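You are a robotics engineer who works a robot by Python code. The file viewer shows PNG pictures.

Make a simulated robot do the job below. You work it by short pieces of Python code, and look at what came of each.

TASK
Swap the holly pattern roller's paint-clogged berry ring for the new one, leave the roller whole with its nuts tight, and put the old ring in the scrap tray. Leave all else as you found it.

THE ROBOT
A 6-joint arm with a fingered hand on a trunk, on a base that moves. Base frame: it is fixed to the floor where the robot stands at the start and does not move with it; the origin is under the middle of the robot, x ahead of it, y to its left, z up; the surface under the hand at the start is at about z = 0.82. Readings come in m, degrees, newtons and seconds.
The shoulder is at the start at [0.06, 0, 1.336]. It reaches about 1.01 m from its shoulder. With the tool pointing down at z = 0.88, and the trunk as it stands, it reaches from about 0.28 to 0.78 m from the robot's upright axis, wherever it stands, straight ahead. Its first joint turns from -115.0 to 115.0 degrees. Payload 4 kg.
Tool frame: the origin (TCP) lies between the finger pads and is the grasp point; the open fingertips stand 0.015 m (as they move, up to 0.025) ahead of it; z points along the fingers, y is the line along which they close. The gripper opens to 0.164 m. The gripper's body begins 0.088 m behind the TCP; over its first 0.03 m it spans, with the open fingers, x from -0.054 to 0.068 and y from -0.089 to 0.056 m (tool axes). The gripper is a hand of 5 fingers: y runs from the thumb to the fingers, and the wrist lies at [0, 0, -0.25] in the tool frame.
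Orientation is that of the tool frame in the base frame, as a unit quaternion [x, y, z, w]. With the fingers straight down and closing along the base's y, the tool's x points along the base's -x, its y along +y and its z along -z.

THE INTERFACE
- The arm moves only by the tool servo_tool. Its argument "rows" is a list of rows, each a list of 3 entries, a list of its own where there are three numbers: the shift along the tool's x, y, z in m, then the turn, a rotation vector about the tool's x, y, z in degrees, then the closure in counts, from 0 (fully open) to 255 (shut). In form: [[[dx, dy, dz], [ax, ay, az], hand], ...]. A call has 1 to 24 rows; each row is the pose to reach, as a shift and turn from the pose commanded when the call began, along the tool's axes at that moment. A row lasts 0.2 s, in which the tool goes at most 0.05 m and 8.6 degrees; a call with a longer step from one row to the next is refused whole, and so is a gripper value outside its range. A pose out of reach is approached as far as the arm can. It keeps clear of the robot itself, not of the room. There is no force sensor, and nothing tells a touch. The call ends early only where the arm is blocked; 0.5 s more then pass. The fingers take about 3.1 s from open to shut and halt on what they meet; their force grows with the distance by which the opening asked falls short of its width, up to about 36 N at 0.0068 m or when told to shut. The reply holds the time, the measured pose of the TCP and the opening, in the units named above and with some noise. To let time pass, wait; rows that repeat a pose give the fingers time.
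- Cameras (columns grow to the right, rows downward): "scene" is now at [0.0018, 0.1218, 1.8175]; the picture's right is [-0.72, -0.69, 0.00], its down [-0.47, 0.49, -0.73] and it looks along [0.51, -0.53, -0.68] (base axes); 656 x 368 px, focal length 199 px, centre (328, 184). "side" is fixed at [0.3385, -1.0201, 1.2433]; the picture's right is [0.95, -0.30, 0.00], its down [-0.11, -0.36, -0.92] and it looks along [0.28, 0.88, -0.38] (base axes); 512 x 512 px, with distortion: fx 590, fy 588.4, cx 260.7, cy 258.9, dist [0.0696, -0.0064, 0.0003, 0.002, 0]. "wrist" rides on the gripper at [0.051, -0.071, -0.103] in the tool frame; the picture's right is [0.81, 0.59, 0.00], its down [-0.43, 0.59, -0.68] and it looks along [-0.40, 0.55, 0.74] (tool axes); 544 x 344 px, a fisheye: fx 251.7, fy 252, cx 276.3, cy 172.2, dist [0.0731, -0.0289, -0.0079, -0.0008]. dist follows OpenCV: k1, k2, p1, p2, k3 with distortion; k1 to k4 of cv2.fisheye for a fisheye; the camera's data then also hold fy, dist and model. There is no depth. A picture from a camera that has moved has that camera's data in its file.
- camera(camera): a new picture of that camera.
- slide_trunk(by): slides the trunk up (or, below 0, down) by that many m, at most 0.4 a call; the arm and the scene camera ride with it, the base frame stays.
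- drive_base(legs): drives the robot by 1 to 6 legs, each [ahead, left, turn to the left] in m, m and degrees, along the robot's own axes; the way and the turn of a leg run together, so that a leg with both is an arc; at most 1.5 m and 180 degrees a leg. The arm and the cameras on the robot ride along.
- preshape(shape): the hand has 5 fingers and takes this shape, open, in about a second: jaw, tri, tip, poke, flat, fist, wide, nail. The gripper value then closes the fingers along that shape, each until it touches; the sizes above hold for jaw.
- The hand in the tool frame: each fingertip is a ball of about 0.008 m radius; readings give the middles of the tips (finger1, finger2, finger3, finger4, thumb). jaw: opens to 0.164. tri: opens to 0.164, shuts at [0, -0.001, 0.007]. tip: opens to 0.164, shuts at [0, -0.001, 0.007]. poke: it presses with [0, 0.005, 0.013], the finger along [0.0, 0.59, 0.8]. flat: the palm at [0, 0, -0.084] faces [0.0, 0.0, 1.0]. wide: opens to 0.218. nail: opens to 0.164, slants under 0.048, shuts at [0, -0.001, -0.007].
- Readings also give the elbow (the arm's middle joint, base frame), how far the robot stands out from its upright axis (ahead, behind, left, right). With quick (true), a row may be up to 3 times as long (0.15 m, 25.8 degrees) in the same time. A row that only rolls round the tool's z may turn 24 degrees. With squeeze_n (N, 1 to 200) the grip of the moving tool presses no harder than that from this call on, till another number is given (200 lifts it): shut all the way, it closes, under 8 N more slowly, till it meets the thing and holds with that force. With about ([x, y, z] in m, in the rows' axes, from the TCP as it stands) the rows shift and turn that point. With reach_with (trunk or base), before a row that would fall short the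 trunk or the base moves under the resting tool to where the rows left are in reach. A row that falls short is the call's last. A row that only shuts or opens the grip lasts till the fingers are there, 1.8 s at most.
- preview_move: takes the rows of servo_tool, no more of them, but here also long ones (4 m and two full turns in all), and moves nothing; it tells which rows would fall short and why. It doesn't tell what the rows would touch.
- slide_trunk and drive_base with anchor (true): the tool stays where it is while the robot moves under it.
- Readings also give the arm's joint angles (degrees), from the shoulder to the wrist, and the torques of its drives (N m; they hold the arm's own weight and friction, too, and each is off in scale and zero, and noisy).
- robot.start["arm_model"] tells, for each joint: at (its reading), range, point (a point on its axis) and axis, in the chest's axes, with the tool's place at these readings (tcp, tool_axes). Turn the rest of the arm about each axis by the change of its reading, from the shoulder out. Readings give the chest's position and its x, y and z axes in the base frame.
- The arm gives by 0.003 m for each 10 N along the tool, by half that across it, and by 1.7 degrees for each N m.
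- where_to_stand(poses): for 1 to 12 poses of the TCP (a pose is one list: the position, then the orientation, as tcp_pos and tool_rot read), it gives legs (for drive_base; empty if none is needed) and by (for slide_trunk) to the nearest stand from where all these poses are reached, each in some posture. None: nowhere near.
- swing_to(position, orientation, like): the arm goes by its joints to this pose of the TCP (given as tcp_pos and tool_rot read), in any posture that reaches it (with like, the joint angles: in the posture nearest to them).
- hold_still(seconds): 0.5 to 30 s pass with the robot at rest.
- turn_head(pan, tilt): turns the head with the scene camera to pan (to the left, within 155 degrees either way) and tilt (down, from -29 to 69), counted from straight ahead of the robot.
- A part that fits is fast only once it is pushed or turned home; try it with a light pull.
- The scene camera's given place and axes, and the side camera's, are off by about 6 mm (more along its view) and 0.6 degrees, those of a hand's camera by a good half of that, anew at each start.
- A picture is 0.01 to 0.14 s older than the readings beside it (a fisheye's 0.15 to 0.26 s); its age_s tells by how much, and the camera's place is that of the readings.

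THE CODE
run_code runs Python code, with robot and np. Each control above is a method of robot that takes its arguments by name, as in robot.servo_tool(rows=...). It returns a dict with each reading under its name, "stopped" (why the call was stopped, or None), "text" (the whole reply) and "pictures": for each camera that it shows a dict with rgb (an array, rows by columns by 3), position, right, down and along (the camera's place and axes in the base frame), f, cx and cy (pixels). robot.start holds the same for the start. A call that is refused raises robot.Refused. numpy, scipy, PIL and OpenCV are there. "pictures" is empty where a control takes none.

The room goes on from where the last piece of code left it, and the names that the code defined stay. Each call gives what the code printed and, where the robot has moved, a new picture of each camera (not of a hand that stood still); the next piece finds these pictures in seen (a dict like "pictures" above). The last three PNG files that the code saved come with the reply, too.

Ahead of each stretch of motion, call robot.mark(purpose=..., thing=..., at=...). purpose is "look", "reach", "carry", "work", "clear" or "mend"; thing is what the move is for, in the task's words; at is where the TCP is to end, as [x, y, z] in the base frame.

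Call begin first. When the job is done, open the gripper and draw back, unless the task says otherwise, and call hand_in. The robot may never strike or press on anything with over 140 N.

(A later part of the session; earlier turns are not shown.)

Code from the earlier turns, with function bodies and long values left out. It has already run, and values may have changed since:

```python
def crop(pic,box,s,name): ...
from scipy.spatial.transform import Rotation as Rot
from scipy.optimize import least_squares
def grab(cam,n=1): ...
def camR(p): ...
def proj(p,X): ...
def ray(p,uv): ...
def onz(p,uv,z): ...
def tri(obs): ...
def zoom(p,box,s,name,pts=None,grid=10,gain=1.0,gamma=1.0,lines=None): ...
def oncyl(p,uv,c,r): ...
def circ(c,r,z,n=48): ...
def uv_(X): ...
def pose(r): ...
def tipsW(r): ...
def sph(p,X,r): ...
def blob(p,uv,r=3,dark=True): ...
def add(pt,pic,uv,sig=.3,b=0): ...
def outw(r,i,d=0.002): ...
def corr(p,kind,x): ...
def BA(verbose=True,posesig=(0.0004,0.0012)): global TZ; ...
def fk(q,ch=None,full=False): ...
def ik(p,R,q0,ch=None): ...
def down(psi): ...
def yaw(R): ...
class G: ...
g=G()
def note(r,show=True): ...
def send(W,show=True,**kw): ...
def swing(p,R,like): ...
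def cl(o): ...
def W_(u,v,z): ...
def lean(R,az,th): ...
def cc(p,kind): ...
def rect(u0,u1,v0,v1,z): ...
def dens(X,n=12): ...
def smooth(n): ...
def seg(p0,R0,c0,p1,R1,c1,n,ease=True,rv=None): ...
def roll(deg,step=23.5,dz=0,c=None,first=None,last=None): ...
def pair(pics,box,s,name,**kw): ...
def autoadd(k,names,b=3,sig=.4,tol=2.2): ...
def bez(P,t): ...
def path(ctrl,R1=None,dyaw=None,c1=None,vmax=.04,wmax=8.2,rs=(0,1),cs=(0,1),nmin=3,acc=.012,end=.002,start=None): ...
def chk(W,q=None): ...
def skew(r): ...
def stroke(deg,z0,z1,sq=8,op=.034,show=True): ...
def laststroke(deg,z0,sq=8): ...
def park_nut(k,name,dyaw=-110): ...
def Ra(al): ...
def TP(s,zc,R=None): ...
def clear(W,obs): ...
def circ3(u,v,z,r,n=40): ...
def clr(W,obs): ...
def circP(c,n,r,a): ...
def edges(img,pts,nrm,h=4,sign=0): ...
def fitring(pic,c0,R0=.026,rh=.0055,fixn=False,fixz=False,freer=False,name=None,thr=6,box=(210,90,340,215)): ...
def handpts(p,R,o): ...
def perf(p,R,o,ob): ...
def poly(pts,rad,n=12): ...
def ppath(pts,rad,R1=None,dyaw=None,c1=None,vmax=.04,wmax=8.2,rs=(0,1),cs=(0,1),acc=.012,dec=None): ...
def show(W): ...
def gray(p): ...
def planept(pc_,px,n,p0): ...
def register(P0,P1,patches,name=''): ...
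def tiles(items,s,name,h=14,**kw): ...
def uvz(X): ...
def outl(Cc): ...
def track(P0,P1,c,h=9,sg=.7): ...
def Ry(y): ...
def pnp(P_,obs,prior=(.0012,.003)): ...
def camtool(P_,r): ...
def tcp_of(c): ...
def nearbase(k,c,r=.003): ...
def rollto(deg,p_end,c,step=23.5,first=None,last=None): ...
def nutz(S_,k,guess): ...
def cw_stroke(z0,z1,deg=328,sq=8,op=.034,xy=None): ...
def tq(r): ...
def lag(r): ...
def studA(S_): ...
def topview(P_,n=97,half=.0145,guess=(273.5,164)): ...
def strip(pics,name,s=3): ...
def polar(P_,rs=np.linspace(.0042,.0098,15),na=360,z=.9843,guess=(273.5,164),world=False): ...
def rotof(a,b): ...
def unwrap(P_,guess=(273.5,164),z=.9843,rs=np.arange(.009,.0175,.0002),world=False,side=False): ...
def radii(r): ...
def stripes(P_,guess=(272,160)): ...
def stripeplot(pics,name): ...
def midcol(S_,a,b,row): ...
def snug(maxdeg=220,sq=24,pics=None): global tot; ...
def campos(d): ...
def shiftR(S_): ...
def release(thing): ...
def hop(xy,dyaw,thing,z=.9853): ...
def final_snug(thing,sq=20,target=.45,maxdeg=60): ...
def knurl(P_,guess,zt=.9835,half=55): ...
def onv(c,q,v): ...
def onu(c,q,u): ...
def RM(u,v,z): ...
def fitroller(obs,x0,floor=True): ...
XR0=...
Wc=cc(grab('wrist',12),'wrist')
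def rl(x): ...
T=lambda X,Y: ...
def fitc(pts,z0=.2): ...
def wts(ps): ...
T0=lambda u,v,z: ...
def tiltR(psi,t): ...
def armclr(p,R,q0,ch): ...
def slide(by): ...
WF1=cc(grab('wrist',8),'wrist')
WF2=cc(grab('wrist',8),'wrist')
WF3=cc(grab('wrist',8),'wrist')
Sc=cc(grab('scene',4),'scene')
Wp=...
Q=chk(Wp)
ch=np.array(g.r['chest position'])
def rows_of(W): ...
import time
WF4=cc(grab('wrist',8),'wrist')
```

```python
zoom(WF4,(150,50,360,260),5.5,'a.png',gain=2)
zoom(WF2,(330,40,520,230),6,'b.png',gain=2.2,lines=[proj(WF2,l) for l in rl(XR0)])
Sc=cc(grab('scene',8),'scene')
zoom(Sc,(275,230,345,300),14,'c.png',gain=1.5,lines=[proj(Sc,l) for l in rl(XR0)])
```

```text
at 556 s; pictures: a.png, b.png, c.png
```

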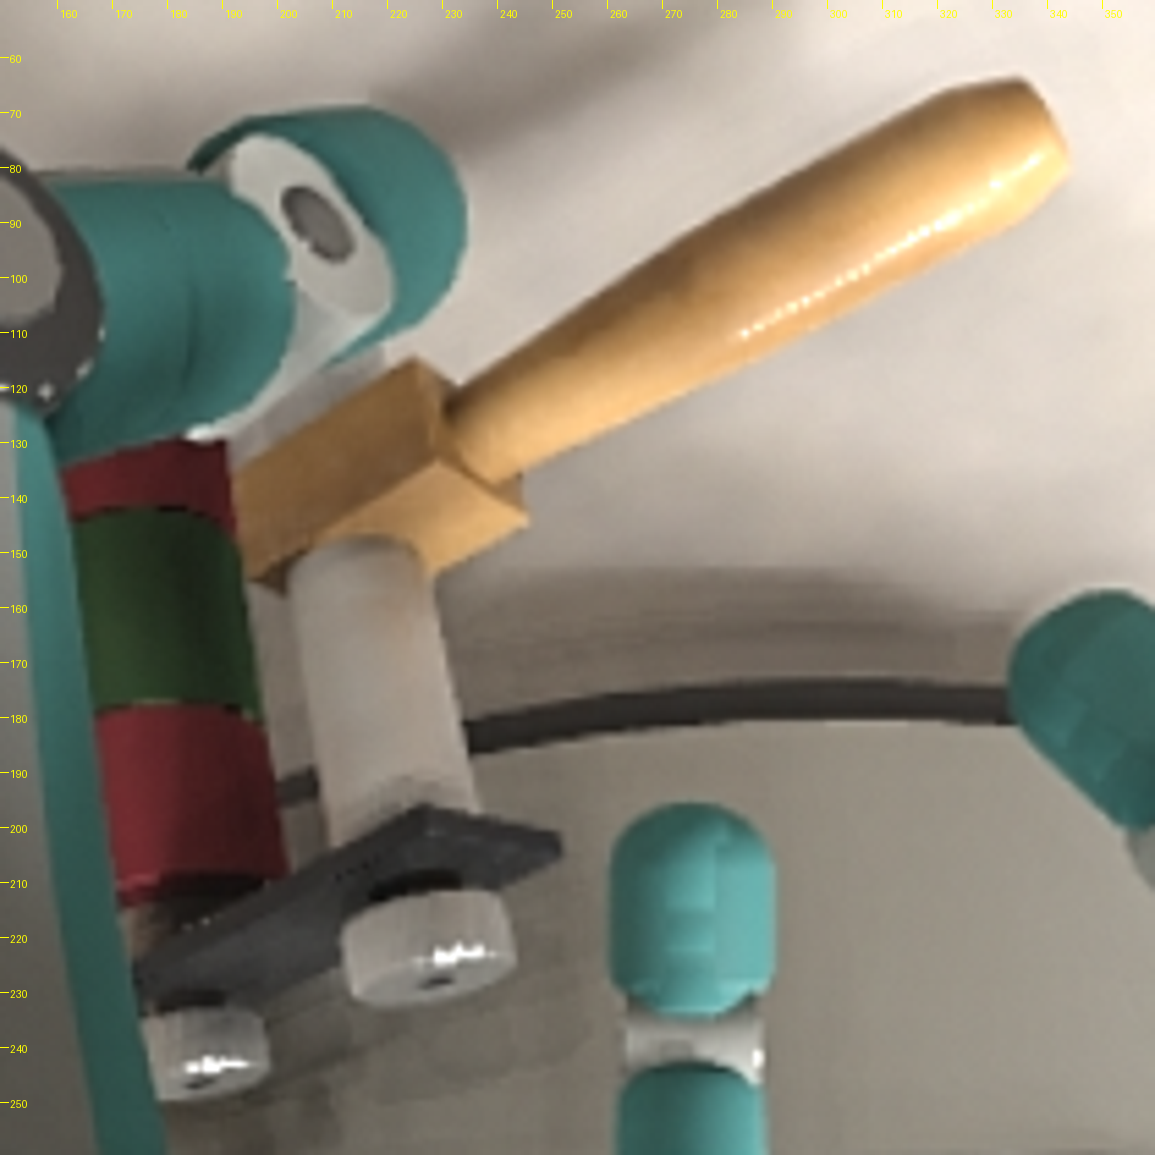

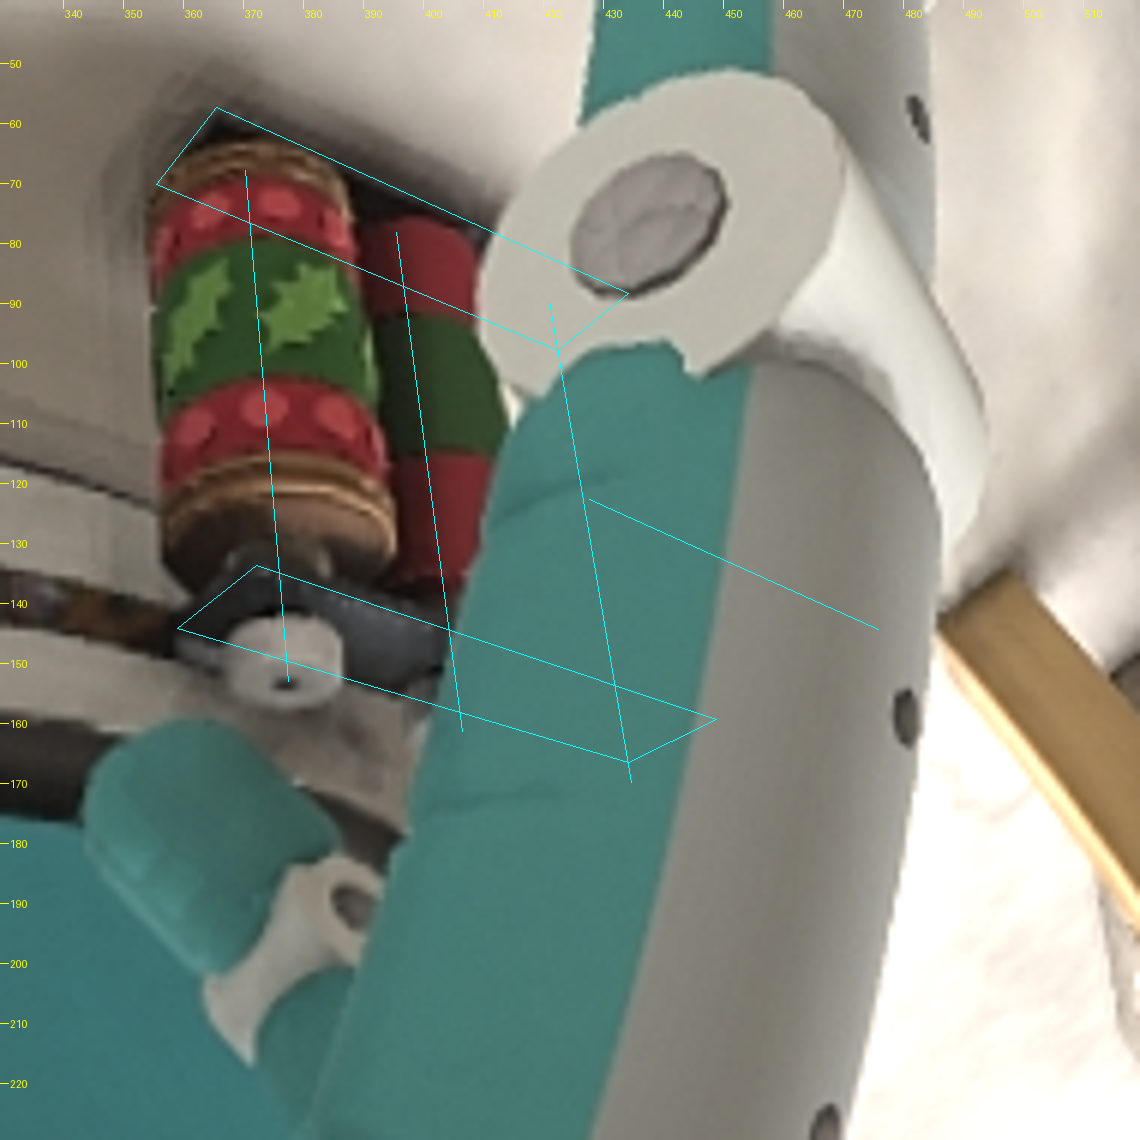

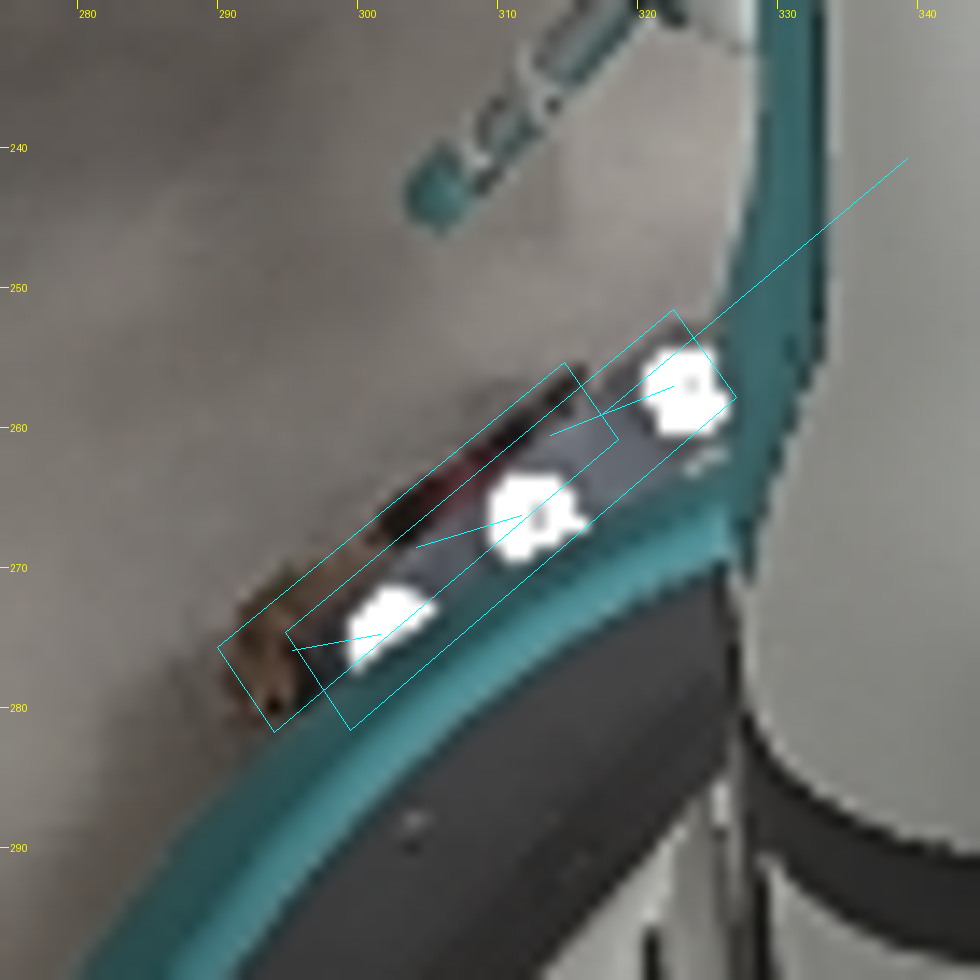

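```python
Z=lambda x0,y0,s:(lambda X,Y:np.array([x0+X/s-.5,y0+Y/s-.5]))
z4=Z(150,50,5.5);z2=Z(330,40,6);z1=Z(300,0,9);z0=Z(230,0,9)
nA,nB,nC=RM(-.112,0,.984),RM(-.052,0,.984),RM(0,0,.984)
obs=[(WF4,[(nA,z4(437,981)),(nB,z4(200,1083)),(RM(-.131,.0165,.968),z4(432,818)),(RM(-.131,-.0165,.968),z4(563,850))]),
(WF2,[(nC,z2(287,684)),(RM(.019,.0165,.828),z2(222,112))]),
(WF1,[(nA,z1(578,660)),(nB,z1(406,592)),(nC,z1(247,545)),(RM(-.131,.0165,.828),z1(618,324)),(RM(.019,.0165,.828),z1(219,166))]),
(Wc,[(nC,z0(408,292)),(nB,z0(505,368)),(nA,z0(618,449)),(RM(-.131,.0165,.828),z0(742,268))])]
XR1,f=fitroller(obs,XR0);print(XR1,np.round(f,1))
R1_=Rot.from_rotvec(XR1[3:]);print(R1_.as_matrix().T.round(3))
tip=tri([(WF4,z4(1045,118)),(WF1,z1(877,640)),(Wc,z0(872,547))]);root=tri([(WF4,z4(487,440)),(WF1,z1(630,505))])
print(tip,root)
```

```text
[ 0.39   -0.0548  0.0097 -0.3825 -0.3674  1.4506] [-0.3 -0.9 -0.5 -0.6  0.2  1.   0.3 -0.  -0.2  1.  -0.3  0.2  0.1 -0.7  0.2 -0.4  0.4 -1.6 -0.1 -0.2  0.1 -0.6 -0.3  0.8 -0.1  0.7 -0.4  1.2 -0.
  0.6  0.3]
[[ 0.086  0.996  0.011]
 [-0.882  0.081 -0.465]
 [-0.464  0.03   0.885]]
(array([ 0.326 , -0.3031,  0.0665]), [array([1.1, 0.5]), array([ 0.4, -0.7]), array([-0.5,  0.2])]) (array([ 0.3401, -0.1945,  0.0674]), [array([-0.5, -0.4]), array([-0. ,  0.2])])
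at 556 s; pictures: none, as the robot has not moved
```

```python
def onroll(c,px,z,X):
    R=Rot.from_rotvec(X[3:]);o,d=ray(c,px);o=R.inv().apply(o-X[:3]);d=R.inv().apply(d);P=o+d*((z-.826)-o[2])/d[2];return np.round([P[0]*1000,-P[1]*1000],1)
for nm,px,z in(('top outer end',(440,460),.909),('top inner end',(530,521),.909),('top outer root',(255,578),.909),('bot outer end',(415,357),.887),('tip',(1045,118),.898),('mid',(750,283),.898),('root',(487,440),.898),('post@block',(358,570),.909)):
    print(nm,onroll(WF4,z4(*px),z,XR1))
for X in (tip[0],root[0]): 
    P=R1_.inv().apply(X-XR1[:3]);print(np.round([P[0],-P[1],P[2]+.826],4))
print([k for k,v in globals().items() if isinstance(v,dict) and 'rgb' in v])
```

```text
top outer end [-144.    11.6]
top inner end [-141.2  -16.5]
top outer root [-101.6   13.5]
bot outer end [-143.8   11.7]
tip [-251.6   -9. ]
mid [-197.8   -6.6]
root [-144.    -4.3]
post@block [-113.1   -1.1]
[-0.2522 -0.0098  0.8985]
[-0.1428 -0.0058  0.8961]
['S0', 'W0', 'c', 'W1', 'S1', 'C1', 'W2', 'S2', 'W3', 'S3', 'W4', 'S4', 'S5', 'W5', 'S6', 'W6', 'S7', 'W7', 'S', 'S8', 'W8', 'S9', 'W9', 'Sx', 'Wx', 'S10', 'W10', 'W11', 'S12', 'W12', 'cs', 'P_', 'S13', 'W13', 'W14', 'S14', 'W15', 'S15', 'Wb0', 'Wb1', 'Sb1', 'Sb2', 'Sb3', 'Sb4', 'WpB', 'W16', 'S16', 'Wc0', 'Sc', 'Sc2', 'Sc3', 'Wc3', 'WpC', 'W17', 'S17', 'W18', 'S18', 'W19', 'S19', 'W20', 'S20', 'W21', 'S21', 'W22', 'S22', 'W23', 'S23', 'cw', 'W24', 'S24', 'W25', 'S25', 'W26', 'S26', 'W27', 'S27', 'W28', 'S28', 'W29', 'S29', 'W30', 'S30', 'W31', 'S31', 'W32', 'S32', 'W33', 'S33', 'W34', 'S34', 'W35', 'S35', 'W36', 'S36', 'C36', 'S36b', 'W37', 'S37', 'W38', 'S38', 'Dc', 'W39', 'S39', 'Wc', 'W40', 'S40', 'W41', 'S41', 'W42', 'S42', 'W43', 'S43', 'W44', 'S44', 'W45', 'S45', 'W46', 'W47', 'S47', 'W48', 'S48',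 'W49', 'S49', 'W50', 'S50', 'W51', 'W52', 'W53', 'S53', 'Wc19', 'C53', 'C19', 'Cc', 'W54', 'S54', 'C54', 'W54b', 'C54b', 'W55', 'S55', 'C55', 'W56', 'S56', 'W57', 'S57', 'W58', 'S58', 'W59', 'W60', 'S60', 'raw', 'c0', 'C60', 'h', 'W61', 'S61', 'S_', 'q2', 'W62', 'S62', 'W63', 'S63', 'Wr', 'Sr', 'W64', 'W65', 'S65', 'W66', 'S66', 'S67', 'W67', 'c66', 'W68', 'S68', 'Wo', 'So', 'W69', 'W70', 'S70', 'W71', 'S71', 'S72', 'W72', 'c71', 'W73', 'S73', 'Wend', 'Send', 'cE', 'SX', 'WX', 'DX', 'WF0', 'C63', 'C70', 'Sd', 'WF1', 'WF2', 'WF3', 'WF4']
at 556 s; pictures: none, as the robot has not moved
```

```python
T1=lambda u,v,z:R1_.apply(RM(u,v,z))+XR1[:3]
hd=(tip[0]-root[0]);hd/=np.linalg.norm(hd)
Hc=T1(-.198,-.0066,.8975);print(Hc,np.degrees(np.arctan2(hd[1],hd[0])))
ax=R1_.apply([1,0,0]);ax[2]=0;ax/=np.linalg.norm(ax)
E1=T1(-.056,-.0165,.826);E1[2]=0;print(E1)
Rg=Rot.from_rotvec(ax*np.radians(-1.5))*down(83.5)
Pg=Hc+Rg.apply([0,.002,-.002])
ch=np.array(g.r['chest position']);q=np.array(g.r['joint angles'],float)
for t in (0,7,14,21,27.5):
    Rr=Rot.from_rotvec(ax*np.radians(t));p=E1+Rr.apply(Pg-E1);R=Rr*Rg
    q,e,el,d=armclr(p,R,q,ch);print(t,np.round(p,3),np.round(q),round(e,4),np.round(el,3),round(d,3))
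Wp=ppath([Pg+[0,0,.05],Pg],.02,R1=Rg,c1=cl(.058),vmax=.025,rs=(0,.5),cs=(0,.6))
chk(Wp);print(robot.preview_move(rows=rows_of(Wp))['text'])
```

```text
[ 0.3339 -0.2494  0.0677] -97.37165914560362
[ 0.3706 -0.1093  0.    ]
0 [ 0.332 -0.249  0.07 ] [ 43.  43.   0. 129.   7.   7. 136.] 0.0 [ 0.255 -0.182  0.714] 0.128
7 [ 0.341 -0.25   0.072] [ 40.  44.   0. 124. -11.  17. 157.] 0.0 [ 0.269 -0.173  0.708] 0.118
14 [ 0.349 -0.251  0.074] [ 37.  46.   0. 118. -14.  27. 163.] 0.0 [ 0.285 -0.167  0.697] 0.109
21 [ 0.359 -0.251  0.075] [ 34.  50.   0. 111. -16.  37. 166.] 0.0 [ 0.303 -0.164  0.68 ] 0.103
27.5 [ 0.367 -0.252  0.074] [ 32.  53.   0. 105. -16.  46. 168.] 0.0 [ 0.319 -0.162  0.66 ] 0.097
rows 7 q min [ 41.  28.   0. 129.   0.   7. 136.] max [ 43.  43.   0. 132.   7.  21. 143.] end [ 43.  43.   0. 129.   7.   7. 136.]
every row is in reach
fingertips at the last pose, as now bent (base frame): [[0.356, -0.365, 0.081], [0.293, -0.271, 0.063], [0.299, -0.218, 0.063], [0.38, -0.143, 0.08], [0.377, -0.254, 0.065]]
at 556 s; pictures: scene, wrist, side
```

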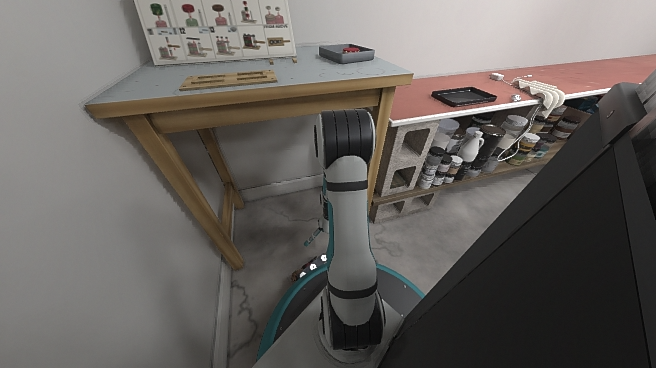

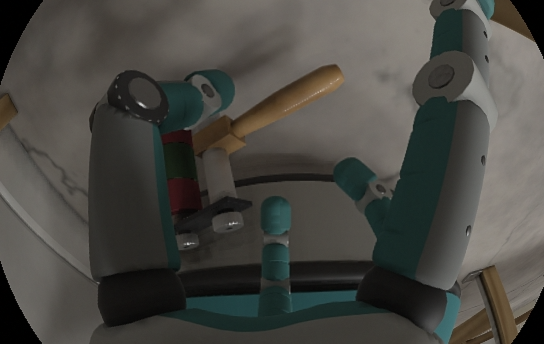

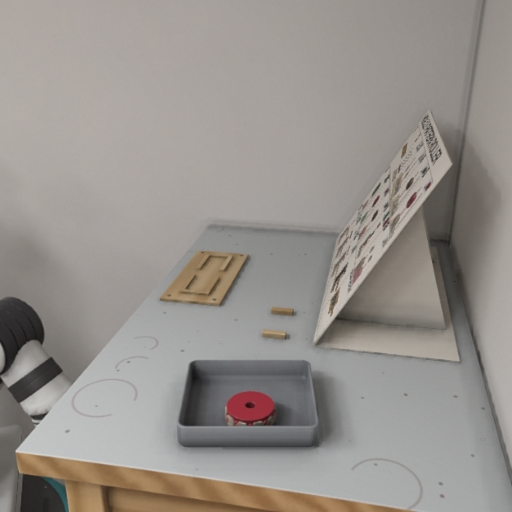

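```python
robot.mark(purpose="mend",thing="holly pattern roller's handle",at=[float(v) for v in Pg])
send(Wp);time.sleep(.3)
WF5=cc(grab('wrist',6),'wrist')
L=[proj(WF5,l) for l in rl(XR1)[:5]]+[proj(WF5,[root[0],Hc,tip[0]])]
zoom(WF5,(0,0,544,344),2.4,'b.png',gain=2,grid=50,lines=L)
```

```text
t 557.6 stop None tcp [ 0.3318 -0.248   0.0693] err mm [-0.1  1.2 -0.3] rot err [0.1 0.2 0. ] yaw 83.5 open 0.0569
  q [43.1, 42.5, 0.0, 129.3, 7.6, 7.1, 135.8] tq [0.76, -17.85, 1.98, -4.74, 0.33, -0.07, -0.4] chest z 0.4806
  tips [[112.3, -37.6, -10.8], [21.9, 29.1, 6.8], [-21.1, 30.2, 7.2], [-112.2, -35.9, -9.6], [0.2, -36.7, 7.2]]
at 558 s; pictures: scene, wrist, side, b.png
```

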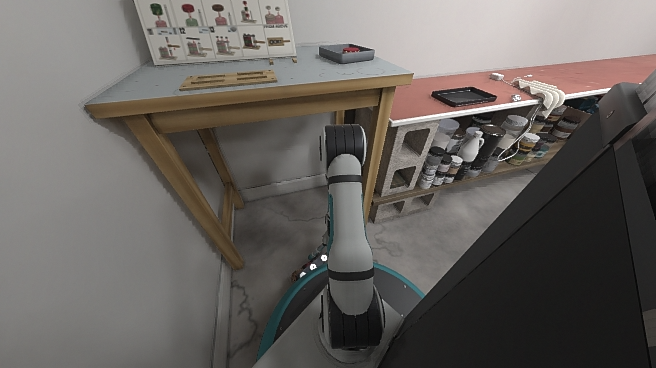

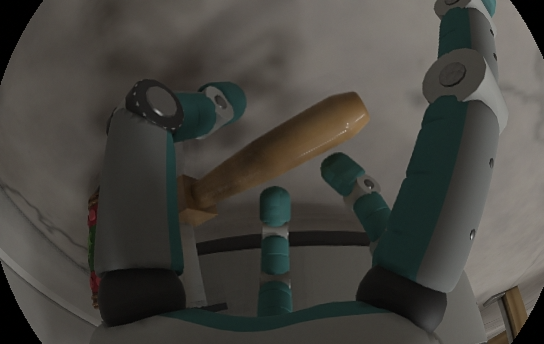

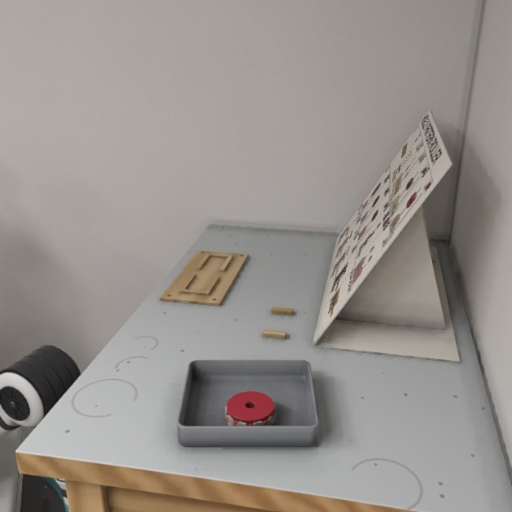

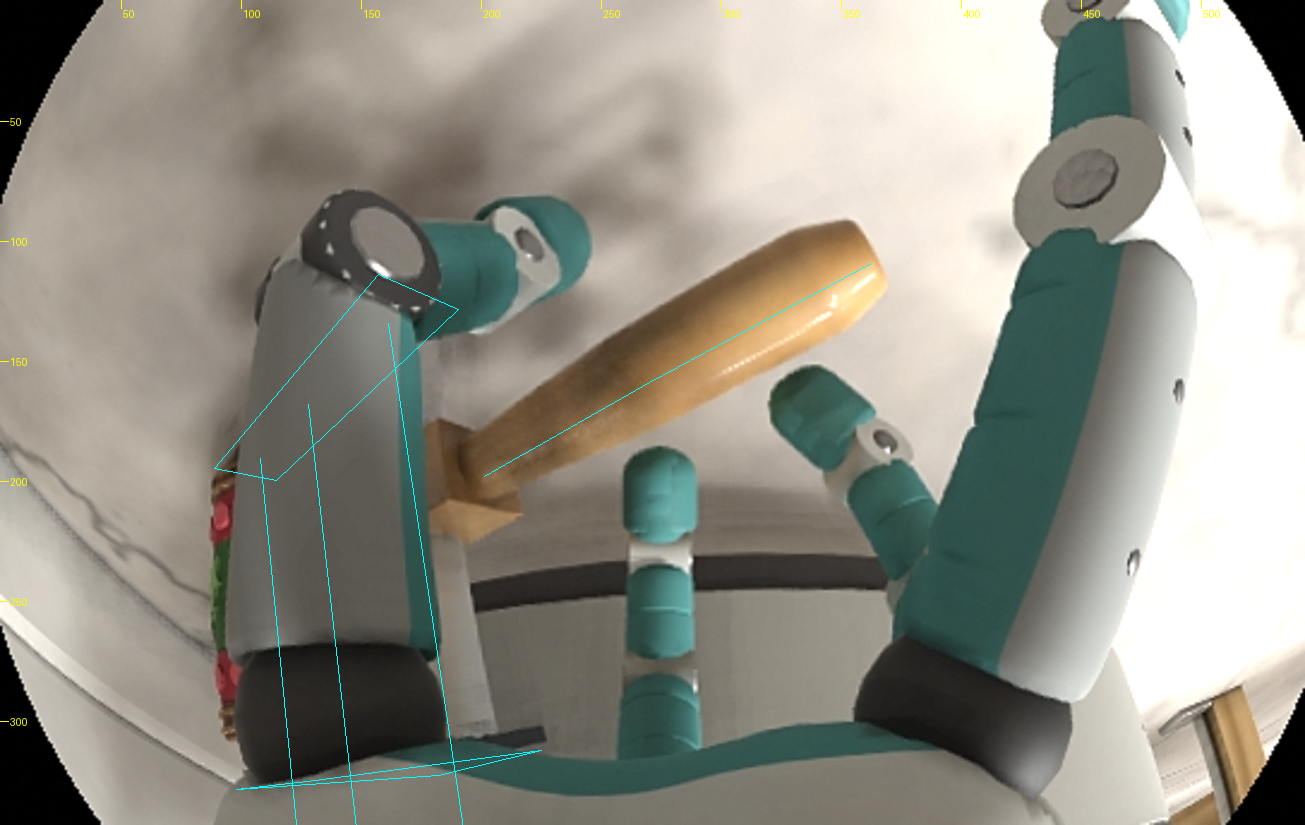

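```python
z5=Z(0,0,2.4)
t2=tri([(WF4,z4(1045,118)),(WF5,z5(868,251))]);r2=tri([(WF4,z4(487,440)),(WF5,z5(487,464))])
print(t2,r2)
p,R=pose(g.r)
for X in(t2[0],r2[0],(t2[0]+r2[0])/2): print(np.round(R.inv().apply(X-p)*1000,1))
print(tri([(WF4,z4(563,850)),(WF5,z5(544,742))]),T1(-.131,-.0165,.968))
```

```text
(array([ 0.3207, -0.3028,  0.0526]), [array([ 0.5, -0.2]), array([-0.9,  0.4])]) (array([ 0.3372, -0.1896,  0.0586]), [array([-0.8, -0.7]), array([1.3, 1. ])])
[55.7  5.2 16.5]
[-58.6   1.5  10.7]
[-1.5  3.3 13.6]
(array([ 0.2952, -0.1762,  0.1224]), [array([-0., -0.]), array([0., 0.])]) [ 0.2982 -0.1797  0.1262]
at 558 s; pictures: none, as the robot has not moved
```

```python
def tri2(obs):
    X0=tri(obs)[0];r=least_squares(lambda X:np.concatenate([proj(c,X)[0]-q for c,q in obs]),X0,x_scale=.01);return r.x,np.round(r.fun,1)
t3=tri2([(WF4,z4(1045,118)),(WF5,z5(868,251)),(WF1,z1(877,640)),(Wc,z0(872,547))]);r3=tri2([(WF4,z4(487,440)),(WF5,z5(487,464)),(WF1,z1(630,505))])
print(t3,r3)
for X in(t3[0],r3[0],(t3[0]+r3[0])/2): print(np.round(R.inv().apply(X-p)*1000,1))
WF5b=cc(grab('wrist',6),'wrist');print(WF5b['position'],WF5['position'],WF4['position'],p+R.apply([.051,-.070,-.102]))
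zoom(WF5b,(160,70,390,250),5,'a.png',gain=2)
```

```text
(array([ 0.3248, -0.3034,  0.06  ]), array([ 0.6, -1.2, -0.1,  0.7, -0.4, -1. , -0.8, -0. ])) (array([ 0.3393, -0.1929,  0.0623]), array([-0.4, -1.8,  0.4,  1.1, -1.1, -0.2]))
[55.9  0.9  9.2]
[-55.6  -1.    7.1]
[ 0.1 -0.1  8.2]
[ 0.393  -0.3101  0.1734] [ 0.393  -0.3101  0.1734] [ 0.4186 -0.3079  0.2725] [ 0.3933 -0.3064  0.1728]
at 558 s; pictures: a.png
```

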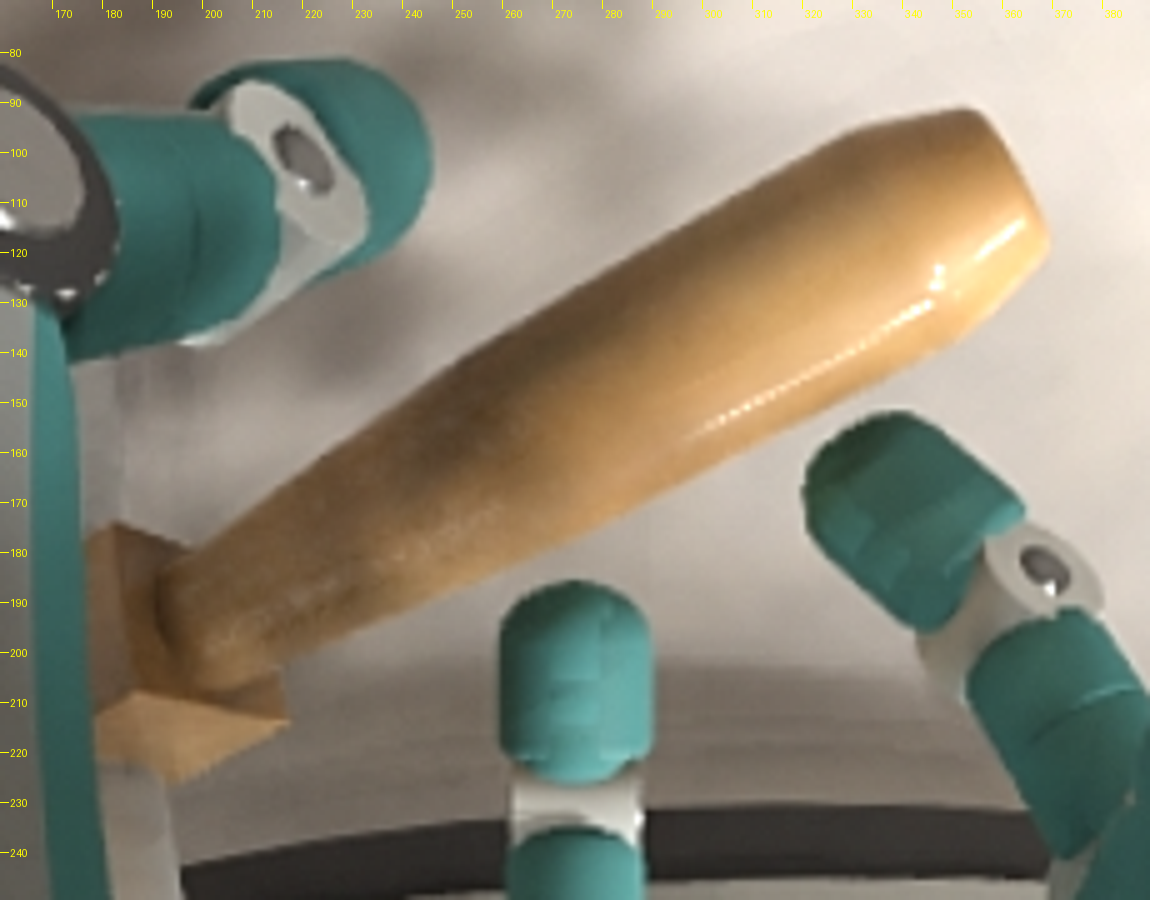

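```python
Pg2=Pg+Rg.apply([0,.0015,.006])
send([(Pg+(Pg2-Pg)*.5,Rg,cl(.05)),(Pg2,Rg,cl(.042)),(Pg2,Rg,cl(.036))],show=False,squeeze_n=15)
send([(Pg2,Rg,255)],squeeze_n=15);time.sleep(.3)
WF6=cc(grab('wrist',6),'wrist')
L=[proj(WF6,l) for l in rl(XR1)[:5]]+[proj(WF6,[r3[0],t3[0]])]
zoom(WF6,(0,0,544,344),2.4,'b.png',gain=2,grid=50,lines=L)
```

```text
t 560.8 stop None tcp [ 0.3302 -0.2496  0.063 ] err mm [-0.4 -0.6 -0.6] rot err [0.1 0.2 0.2] yaw 83.7 open 0.013
  q [43.2, 43.6, 0.0, 129.0, 8.6, 6.4, 134.7] tq [-0.06, -16.82, 1.69, -4.31, 0.17, -0.15, -0.32] chest z 0.4806
  tips [[110.4, -36.2, -7.6], [8.4, 10.9, 6.9], [-5.7, 9.1, 8.0], [-111.2, -36.1, -8.9], [-0.2, -18.7, 7.2]]
at 561 s; pictures: scene, wrist, side, b.png
```

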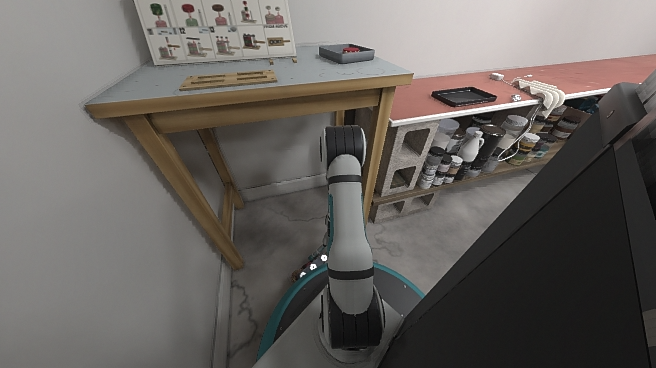

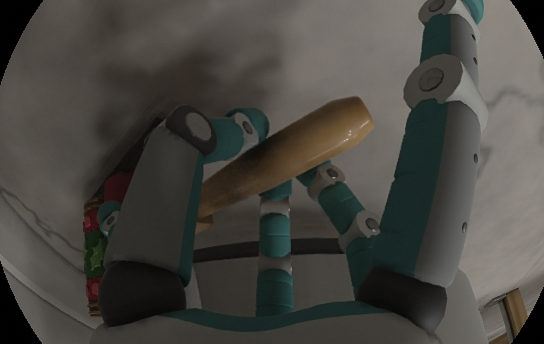

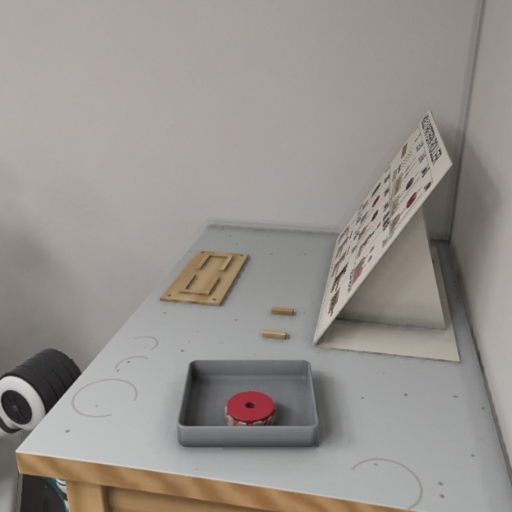

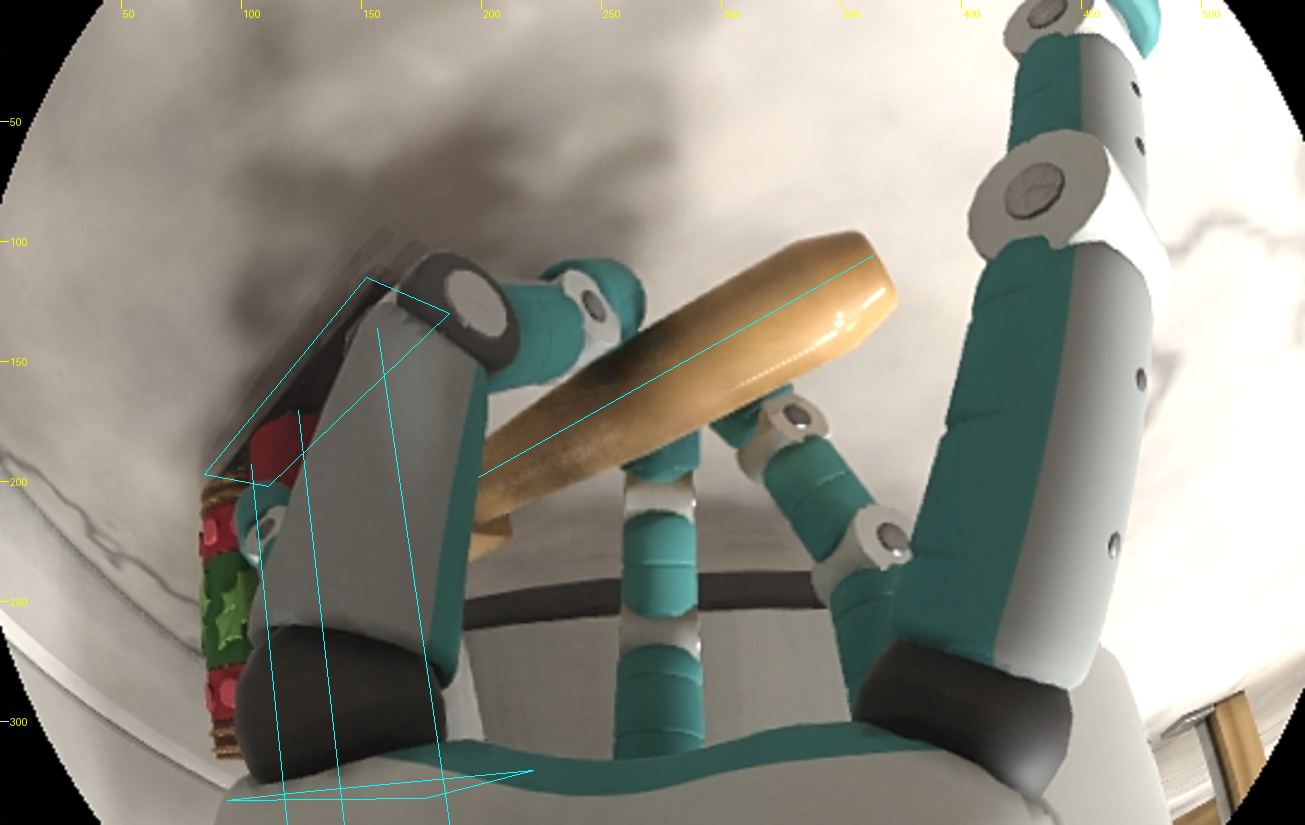

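```python
def rightpose(t):
    Rr=Rot.from_rotvec(ax*np.radians(t));return (E1+Rr.apply(Pg2-E1),Rr*Rg,255)
def Xrot(t):
    Rr=Rot.from_rotvec(ax*np.radians(t));return np.r_[E1+Rr.apply(XR1[:3]-E1),(Rr*R1_).as_rotvec()]
robot.mark(purpose="mend",thing="holly pattern roller, to stand it upright",at=[float(v) for v in rightpose(27)[0]])
Wp=[rightpose(t) for t in (.7,2,4,6.5,9,11.5,13.3,14)]
chk(Wp);send(Wp,squeeze_n=15);time.sleep(.3)
WF7=cc(grab('wrist',6),'wrist');Sc=cc(grab('scene',6),'scene')
zoom(WF7,(0,0,544,344),2.4,'b.png',gain=2,grid=50,lines=[proj(WF7,l) for l in rl(Xrot(14))[:5]])
zoom(Sc,(275,220,345,290),14,'c.png',gain=1.5,lines=[proj(Sc,l) for l in rl(Xrot(14))])
```

```text
rows 8 q min [ 37.  44.   0. 118. -15.   7. 140.] max [ 43.  47.   0. 128.   4.  26. 164.] end [ 37.  47.   0. 118. -15.  26. 164.]
t 562.9 stop None tcp [ 0.3462 -0.2493  0.0665] err mm [-0.5  1.1 -1.9] rot err [ 0.  -0.1 -0.1] yaw 83.4 open 0.0089
  q [36.9, 47.0, 0.0, 118.3, -14.8, 26.0, 163.6] tq [0.74, -20.18, 1.65, -5.62, 0.02, 0.41, -0.3] chest z 0.4805
  tips [[107.2, -34.7, -6.4], [4.1, 1.1, 4.0], [-4.3, 3.4, 4.7], [-107.3, -35.2, -6.1], [0.7, -10.9, 4.3]]
at 563 s; pictures: scene, wrist, side, b.png, c.png
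```

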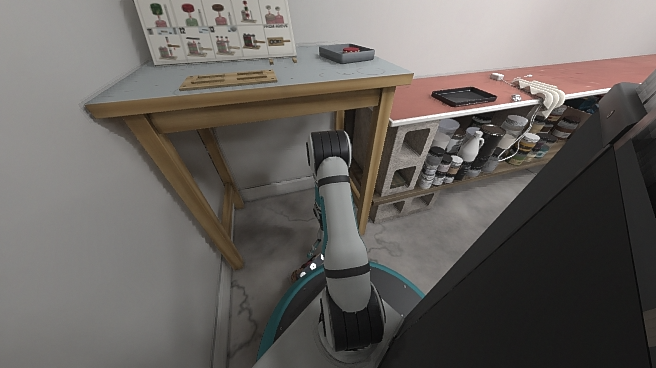

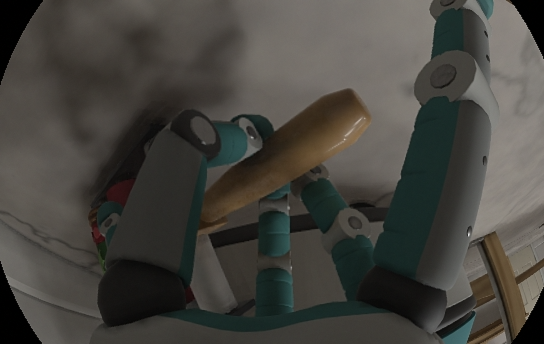

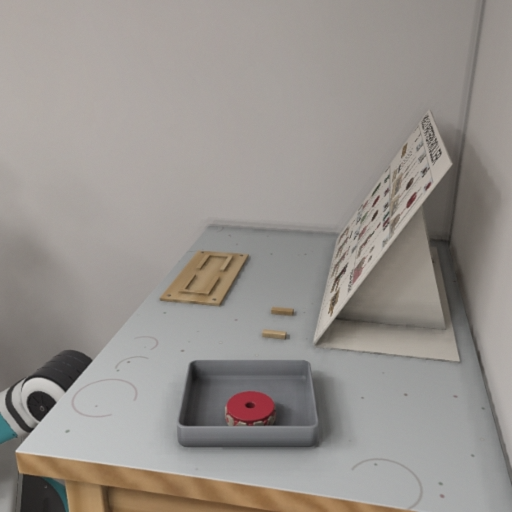

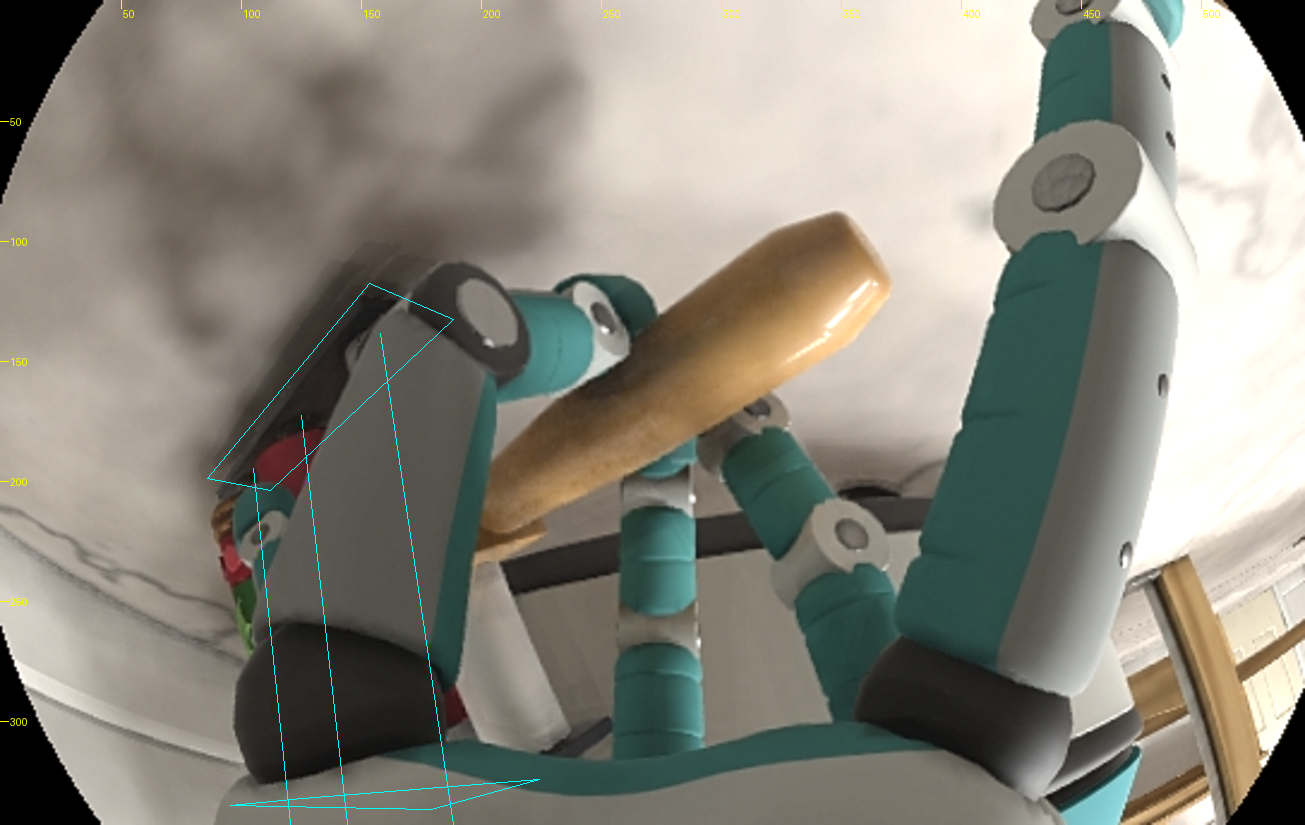

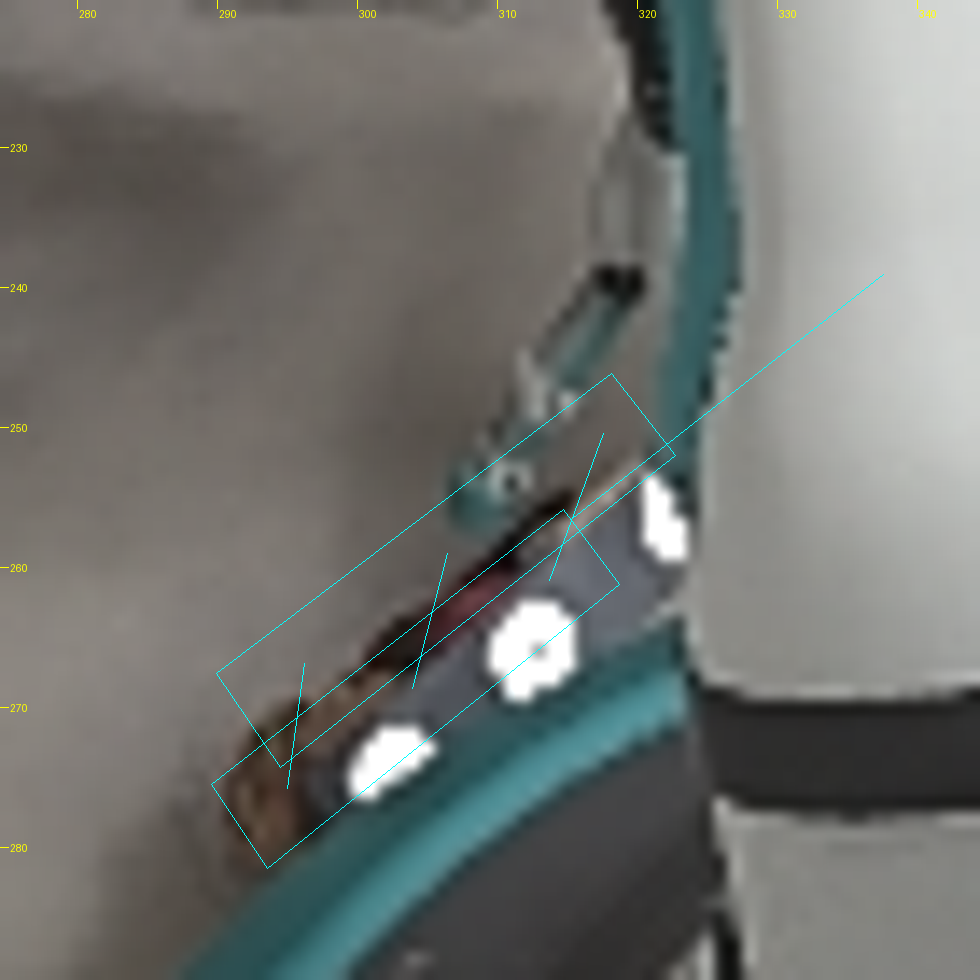

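```python
WF7=cc(grab('wrist',12),'wrist')
zoom(WF7,(70,70,390,330),3.8,'a.png',gain=2.2,lines=[proj(WF7,l) for l in rl(XR1)[:5]]+[proj(WF7,[root[0],Hc,tip[0]])])
zoom(Sc,(275,230,345,300),14,'c.png',gain=1.5,lines=[proj(Sc,l) for l in rl(XR1)])
```

```text
at 563 s; pictures: a.png, c.png
```

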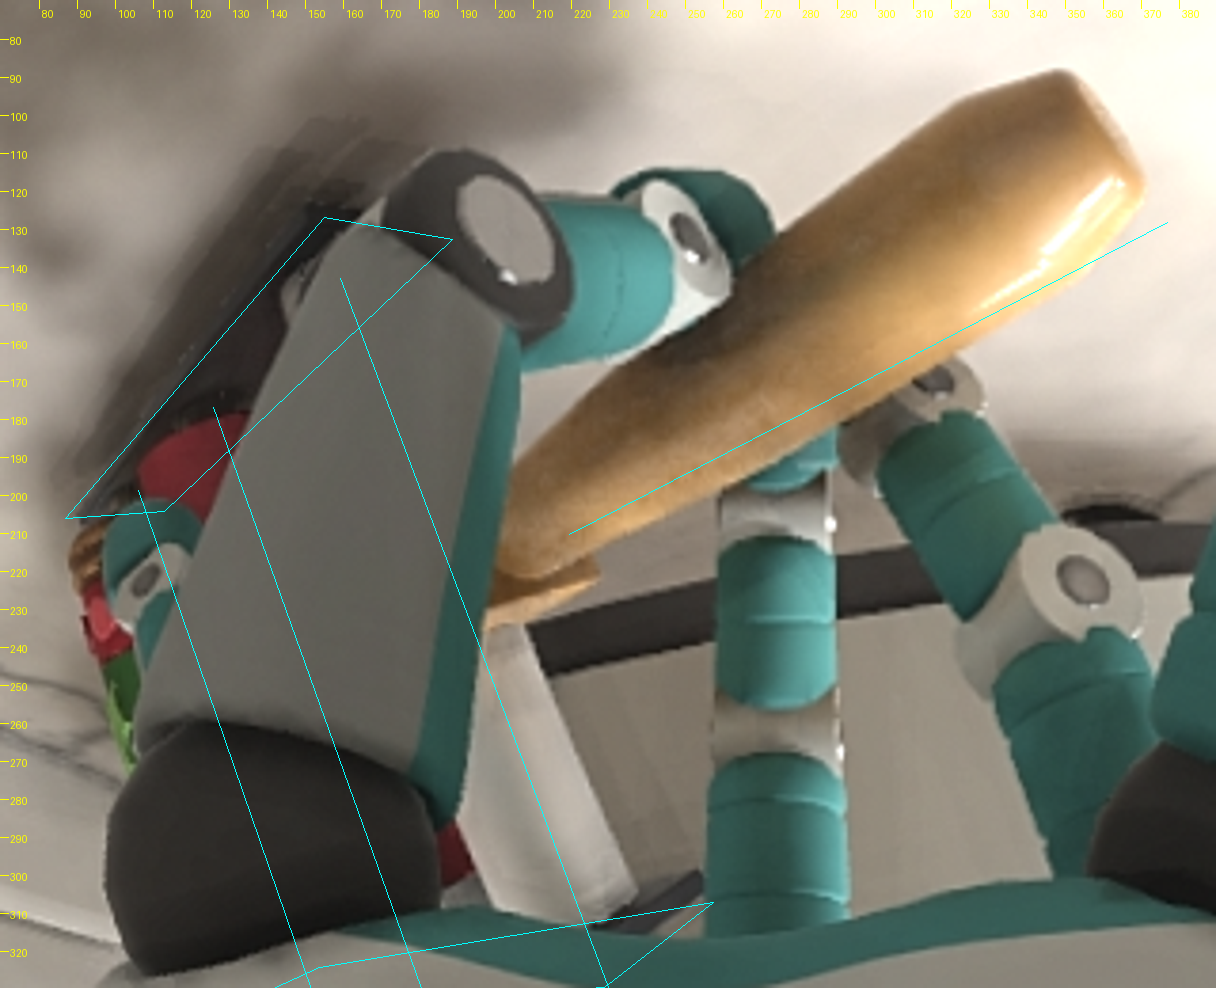

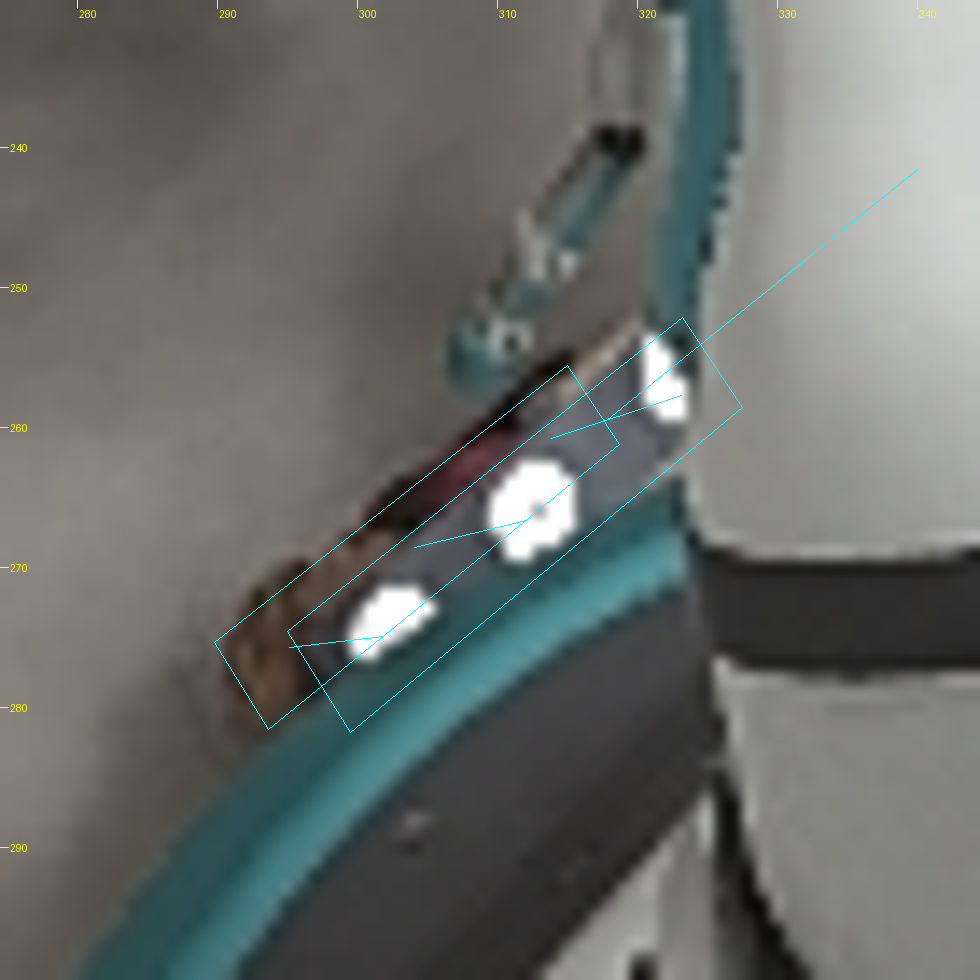

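```python
z7=Z(70,70,3.8);p,R=pose(g.r)
for nm,px in(('tip',(1103,130)),('mid',(810,332)),('root',(535,528))):
    o=onroll(WF7,z7(*px),.898,XR1);X=T1(o[0]/1000,o[1]/1000,.898);print(nm,o,np.round(X,4),np.round(R.inv().apply(X-p)*1000,1))
for c,zz,P_ in((WF5,z5,(('tip',(868,251)),('mid',(655,368)),('root',(487,464)))),(WF6,z5,(('tip',(879,264)),('mid',(665,384))))):
  for nm,px in P_:
    o=onroll(c,zz(*px),.898,XR1);print(nm,o)
# distance from the apparent width (perpendicular to the axis), same spot of the handle
def ang(c,a,b): return np.arccos(ray(c,a)[1]@ray(c,b)[1]/np.linalg.norm(ray(c,a)[1])/np.linalg.norm(ray(c,b)[1]))
z5b=Z(160,70,5)
a4=ang(WF4,z4(945,95),z4(1012,226));a5=ang(WF5b,z5b(852,131),z5b(962,341));a7=ang(WF7,z7(957,101),z7(1082,282))
print(a4,a5,a7)
X=T1(-.238,-.008,.898)
for c,a in((WF4,a4),(WF5b,a5),(WF7,a7)): print(np.linalg.norm(X-c['position']),2*np.sin(a/2)*np.linalg.norm(X-c['position']))
```

```text
tip [-251.    38.6] [ 0.369  -0.3059  0.0885] [ 53.7 -23.7 -27.5]
mid [-214.5   31.1] [ 0.3655 -0.2689  0.0855] [ 17.4 -16.9 -23. ]
root [-157.    17.9] [ 0.3588 -0.2105  0.08  ] [-39.9  -5.  -15.1]
tip [-252.9   -5.6]
mid [-202.8   -1.9]
root [-152.1    1.7]
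tip [-252.7   -9.8]
mid [-202.9   -7.5]
0.10215988995186617 0.1831750587148227 0.2241480795488337
0.22492655621184726 0.02296848111194901
0.12593465305108306 0.023035850744740845
0.13372285548693338 0.02991101270577125
at 563 s; pictures: none, as the robot has not moved
```

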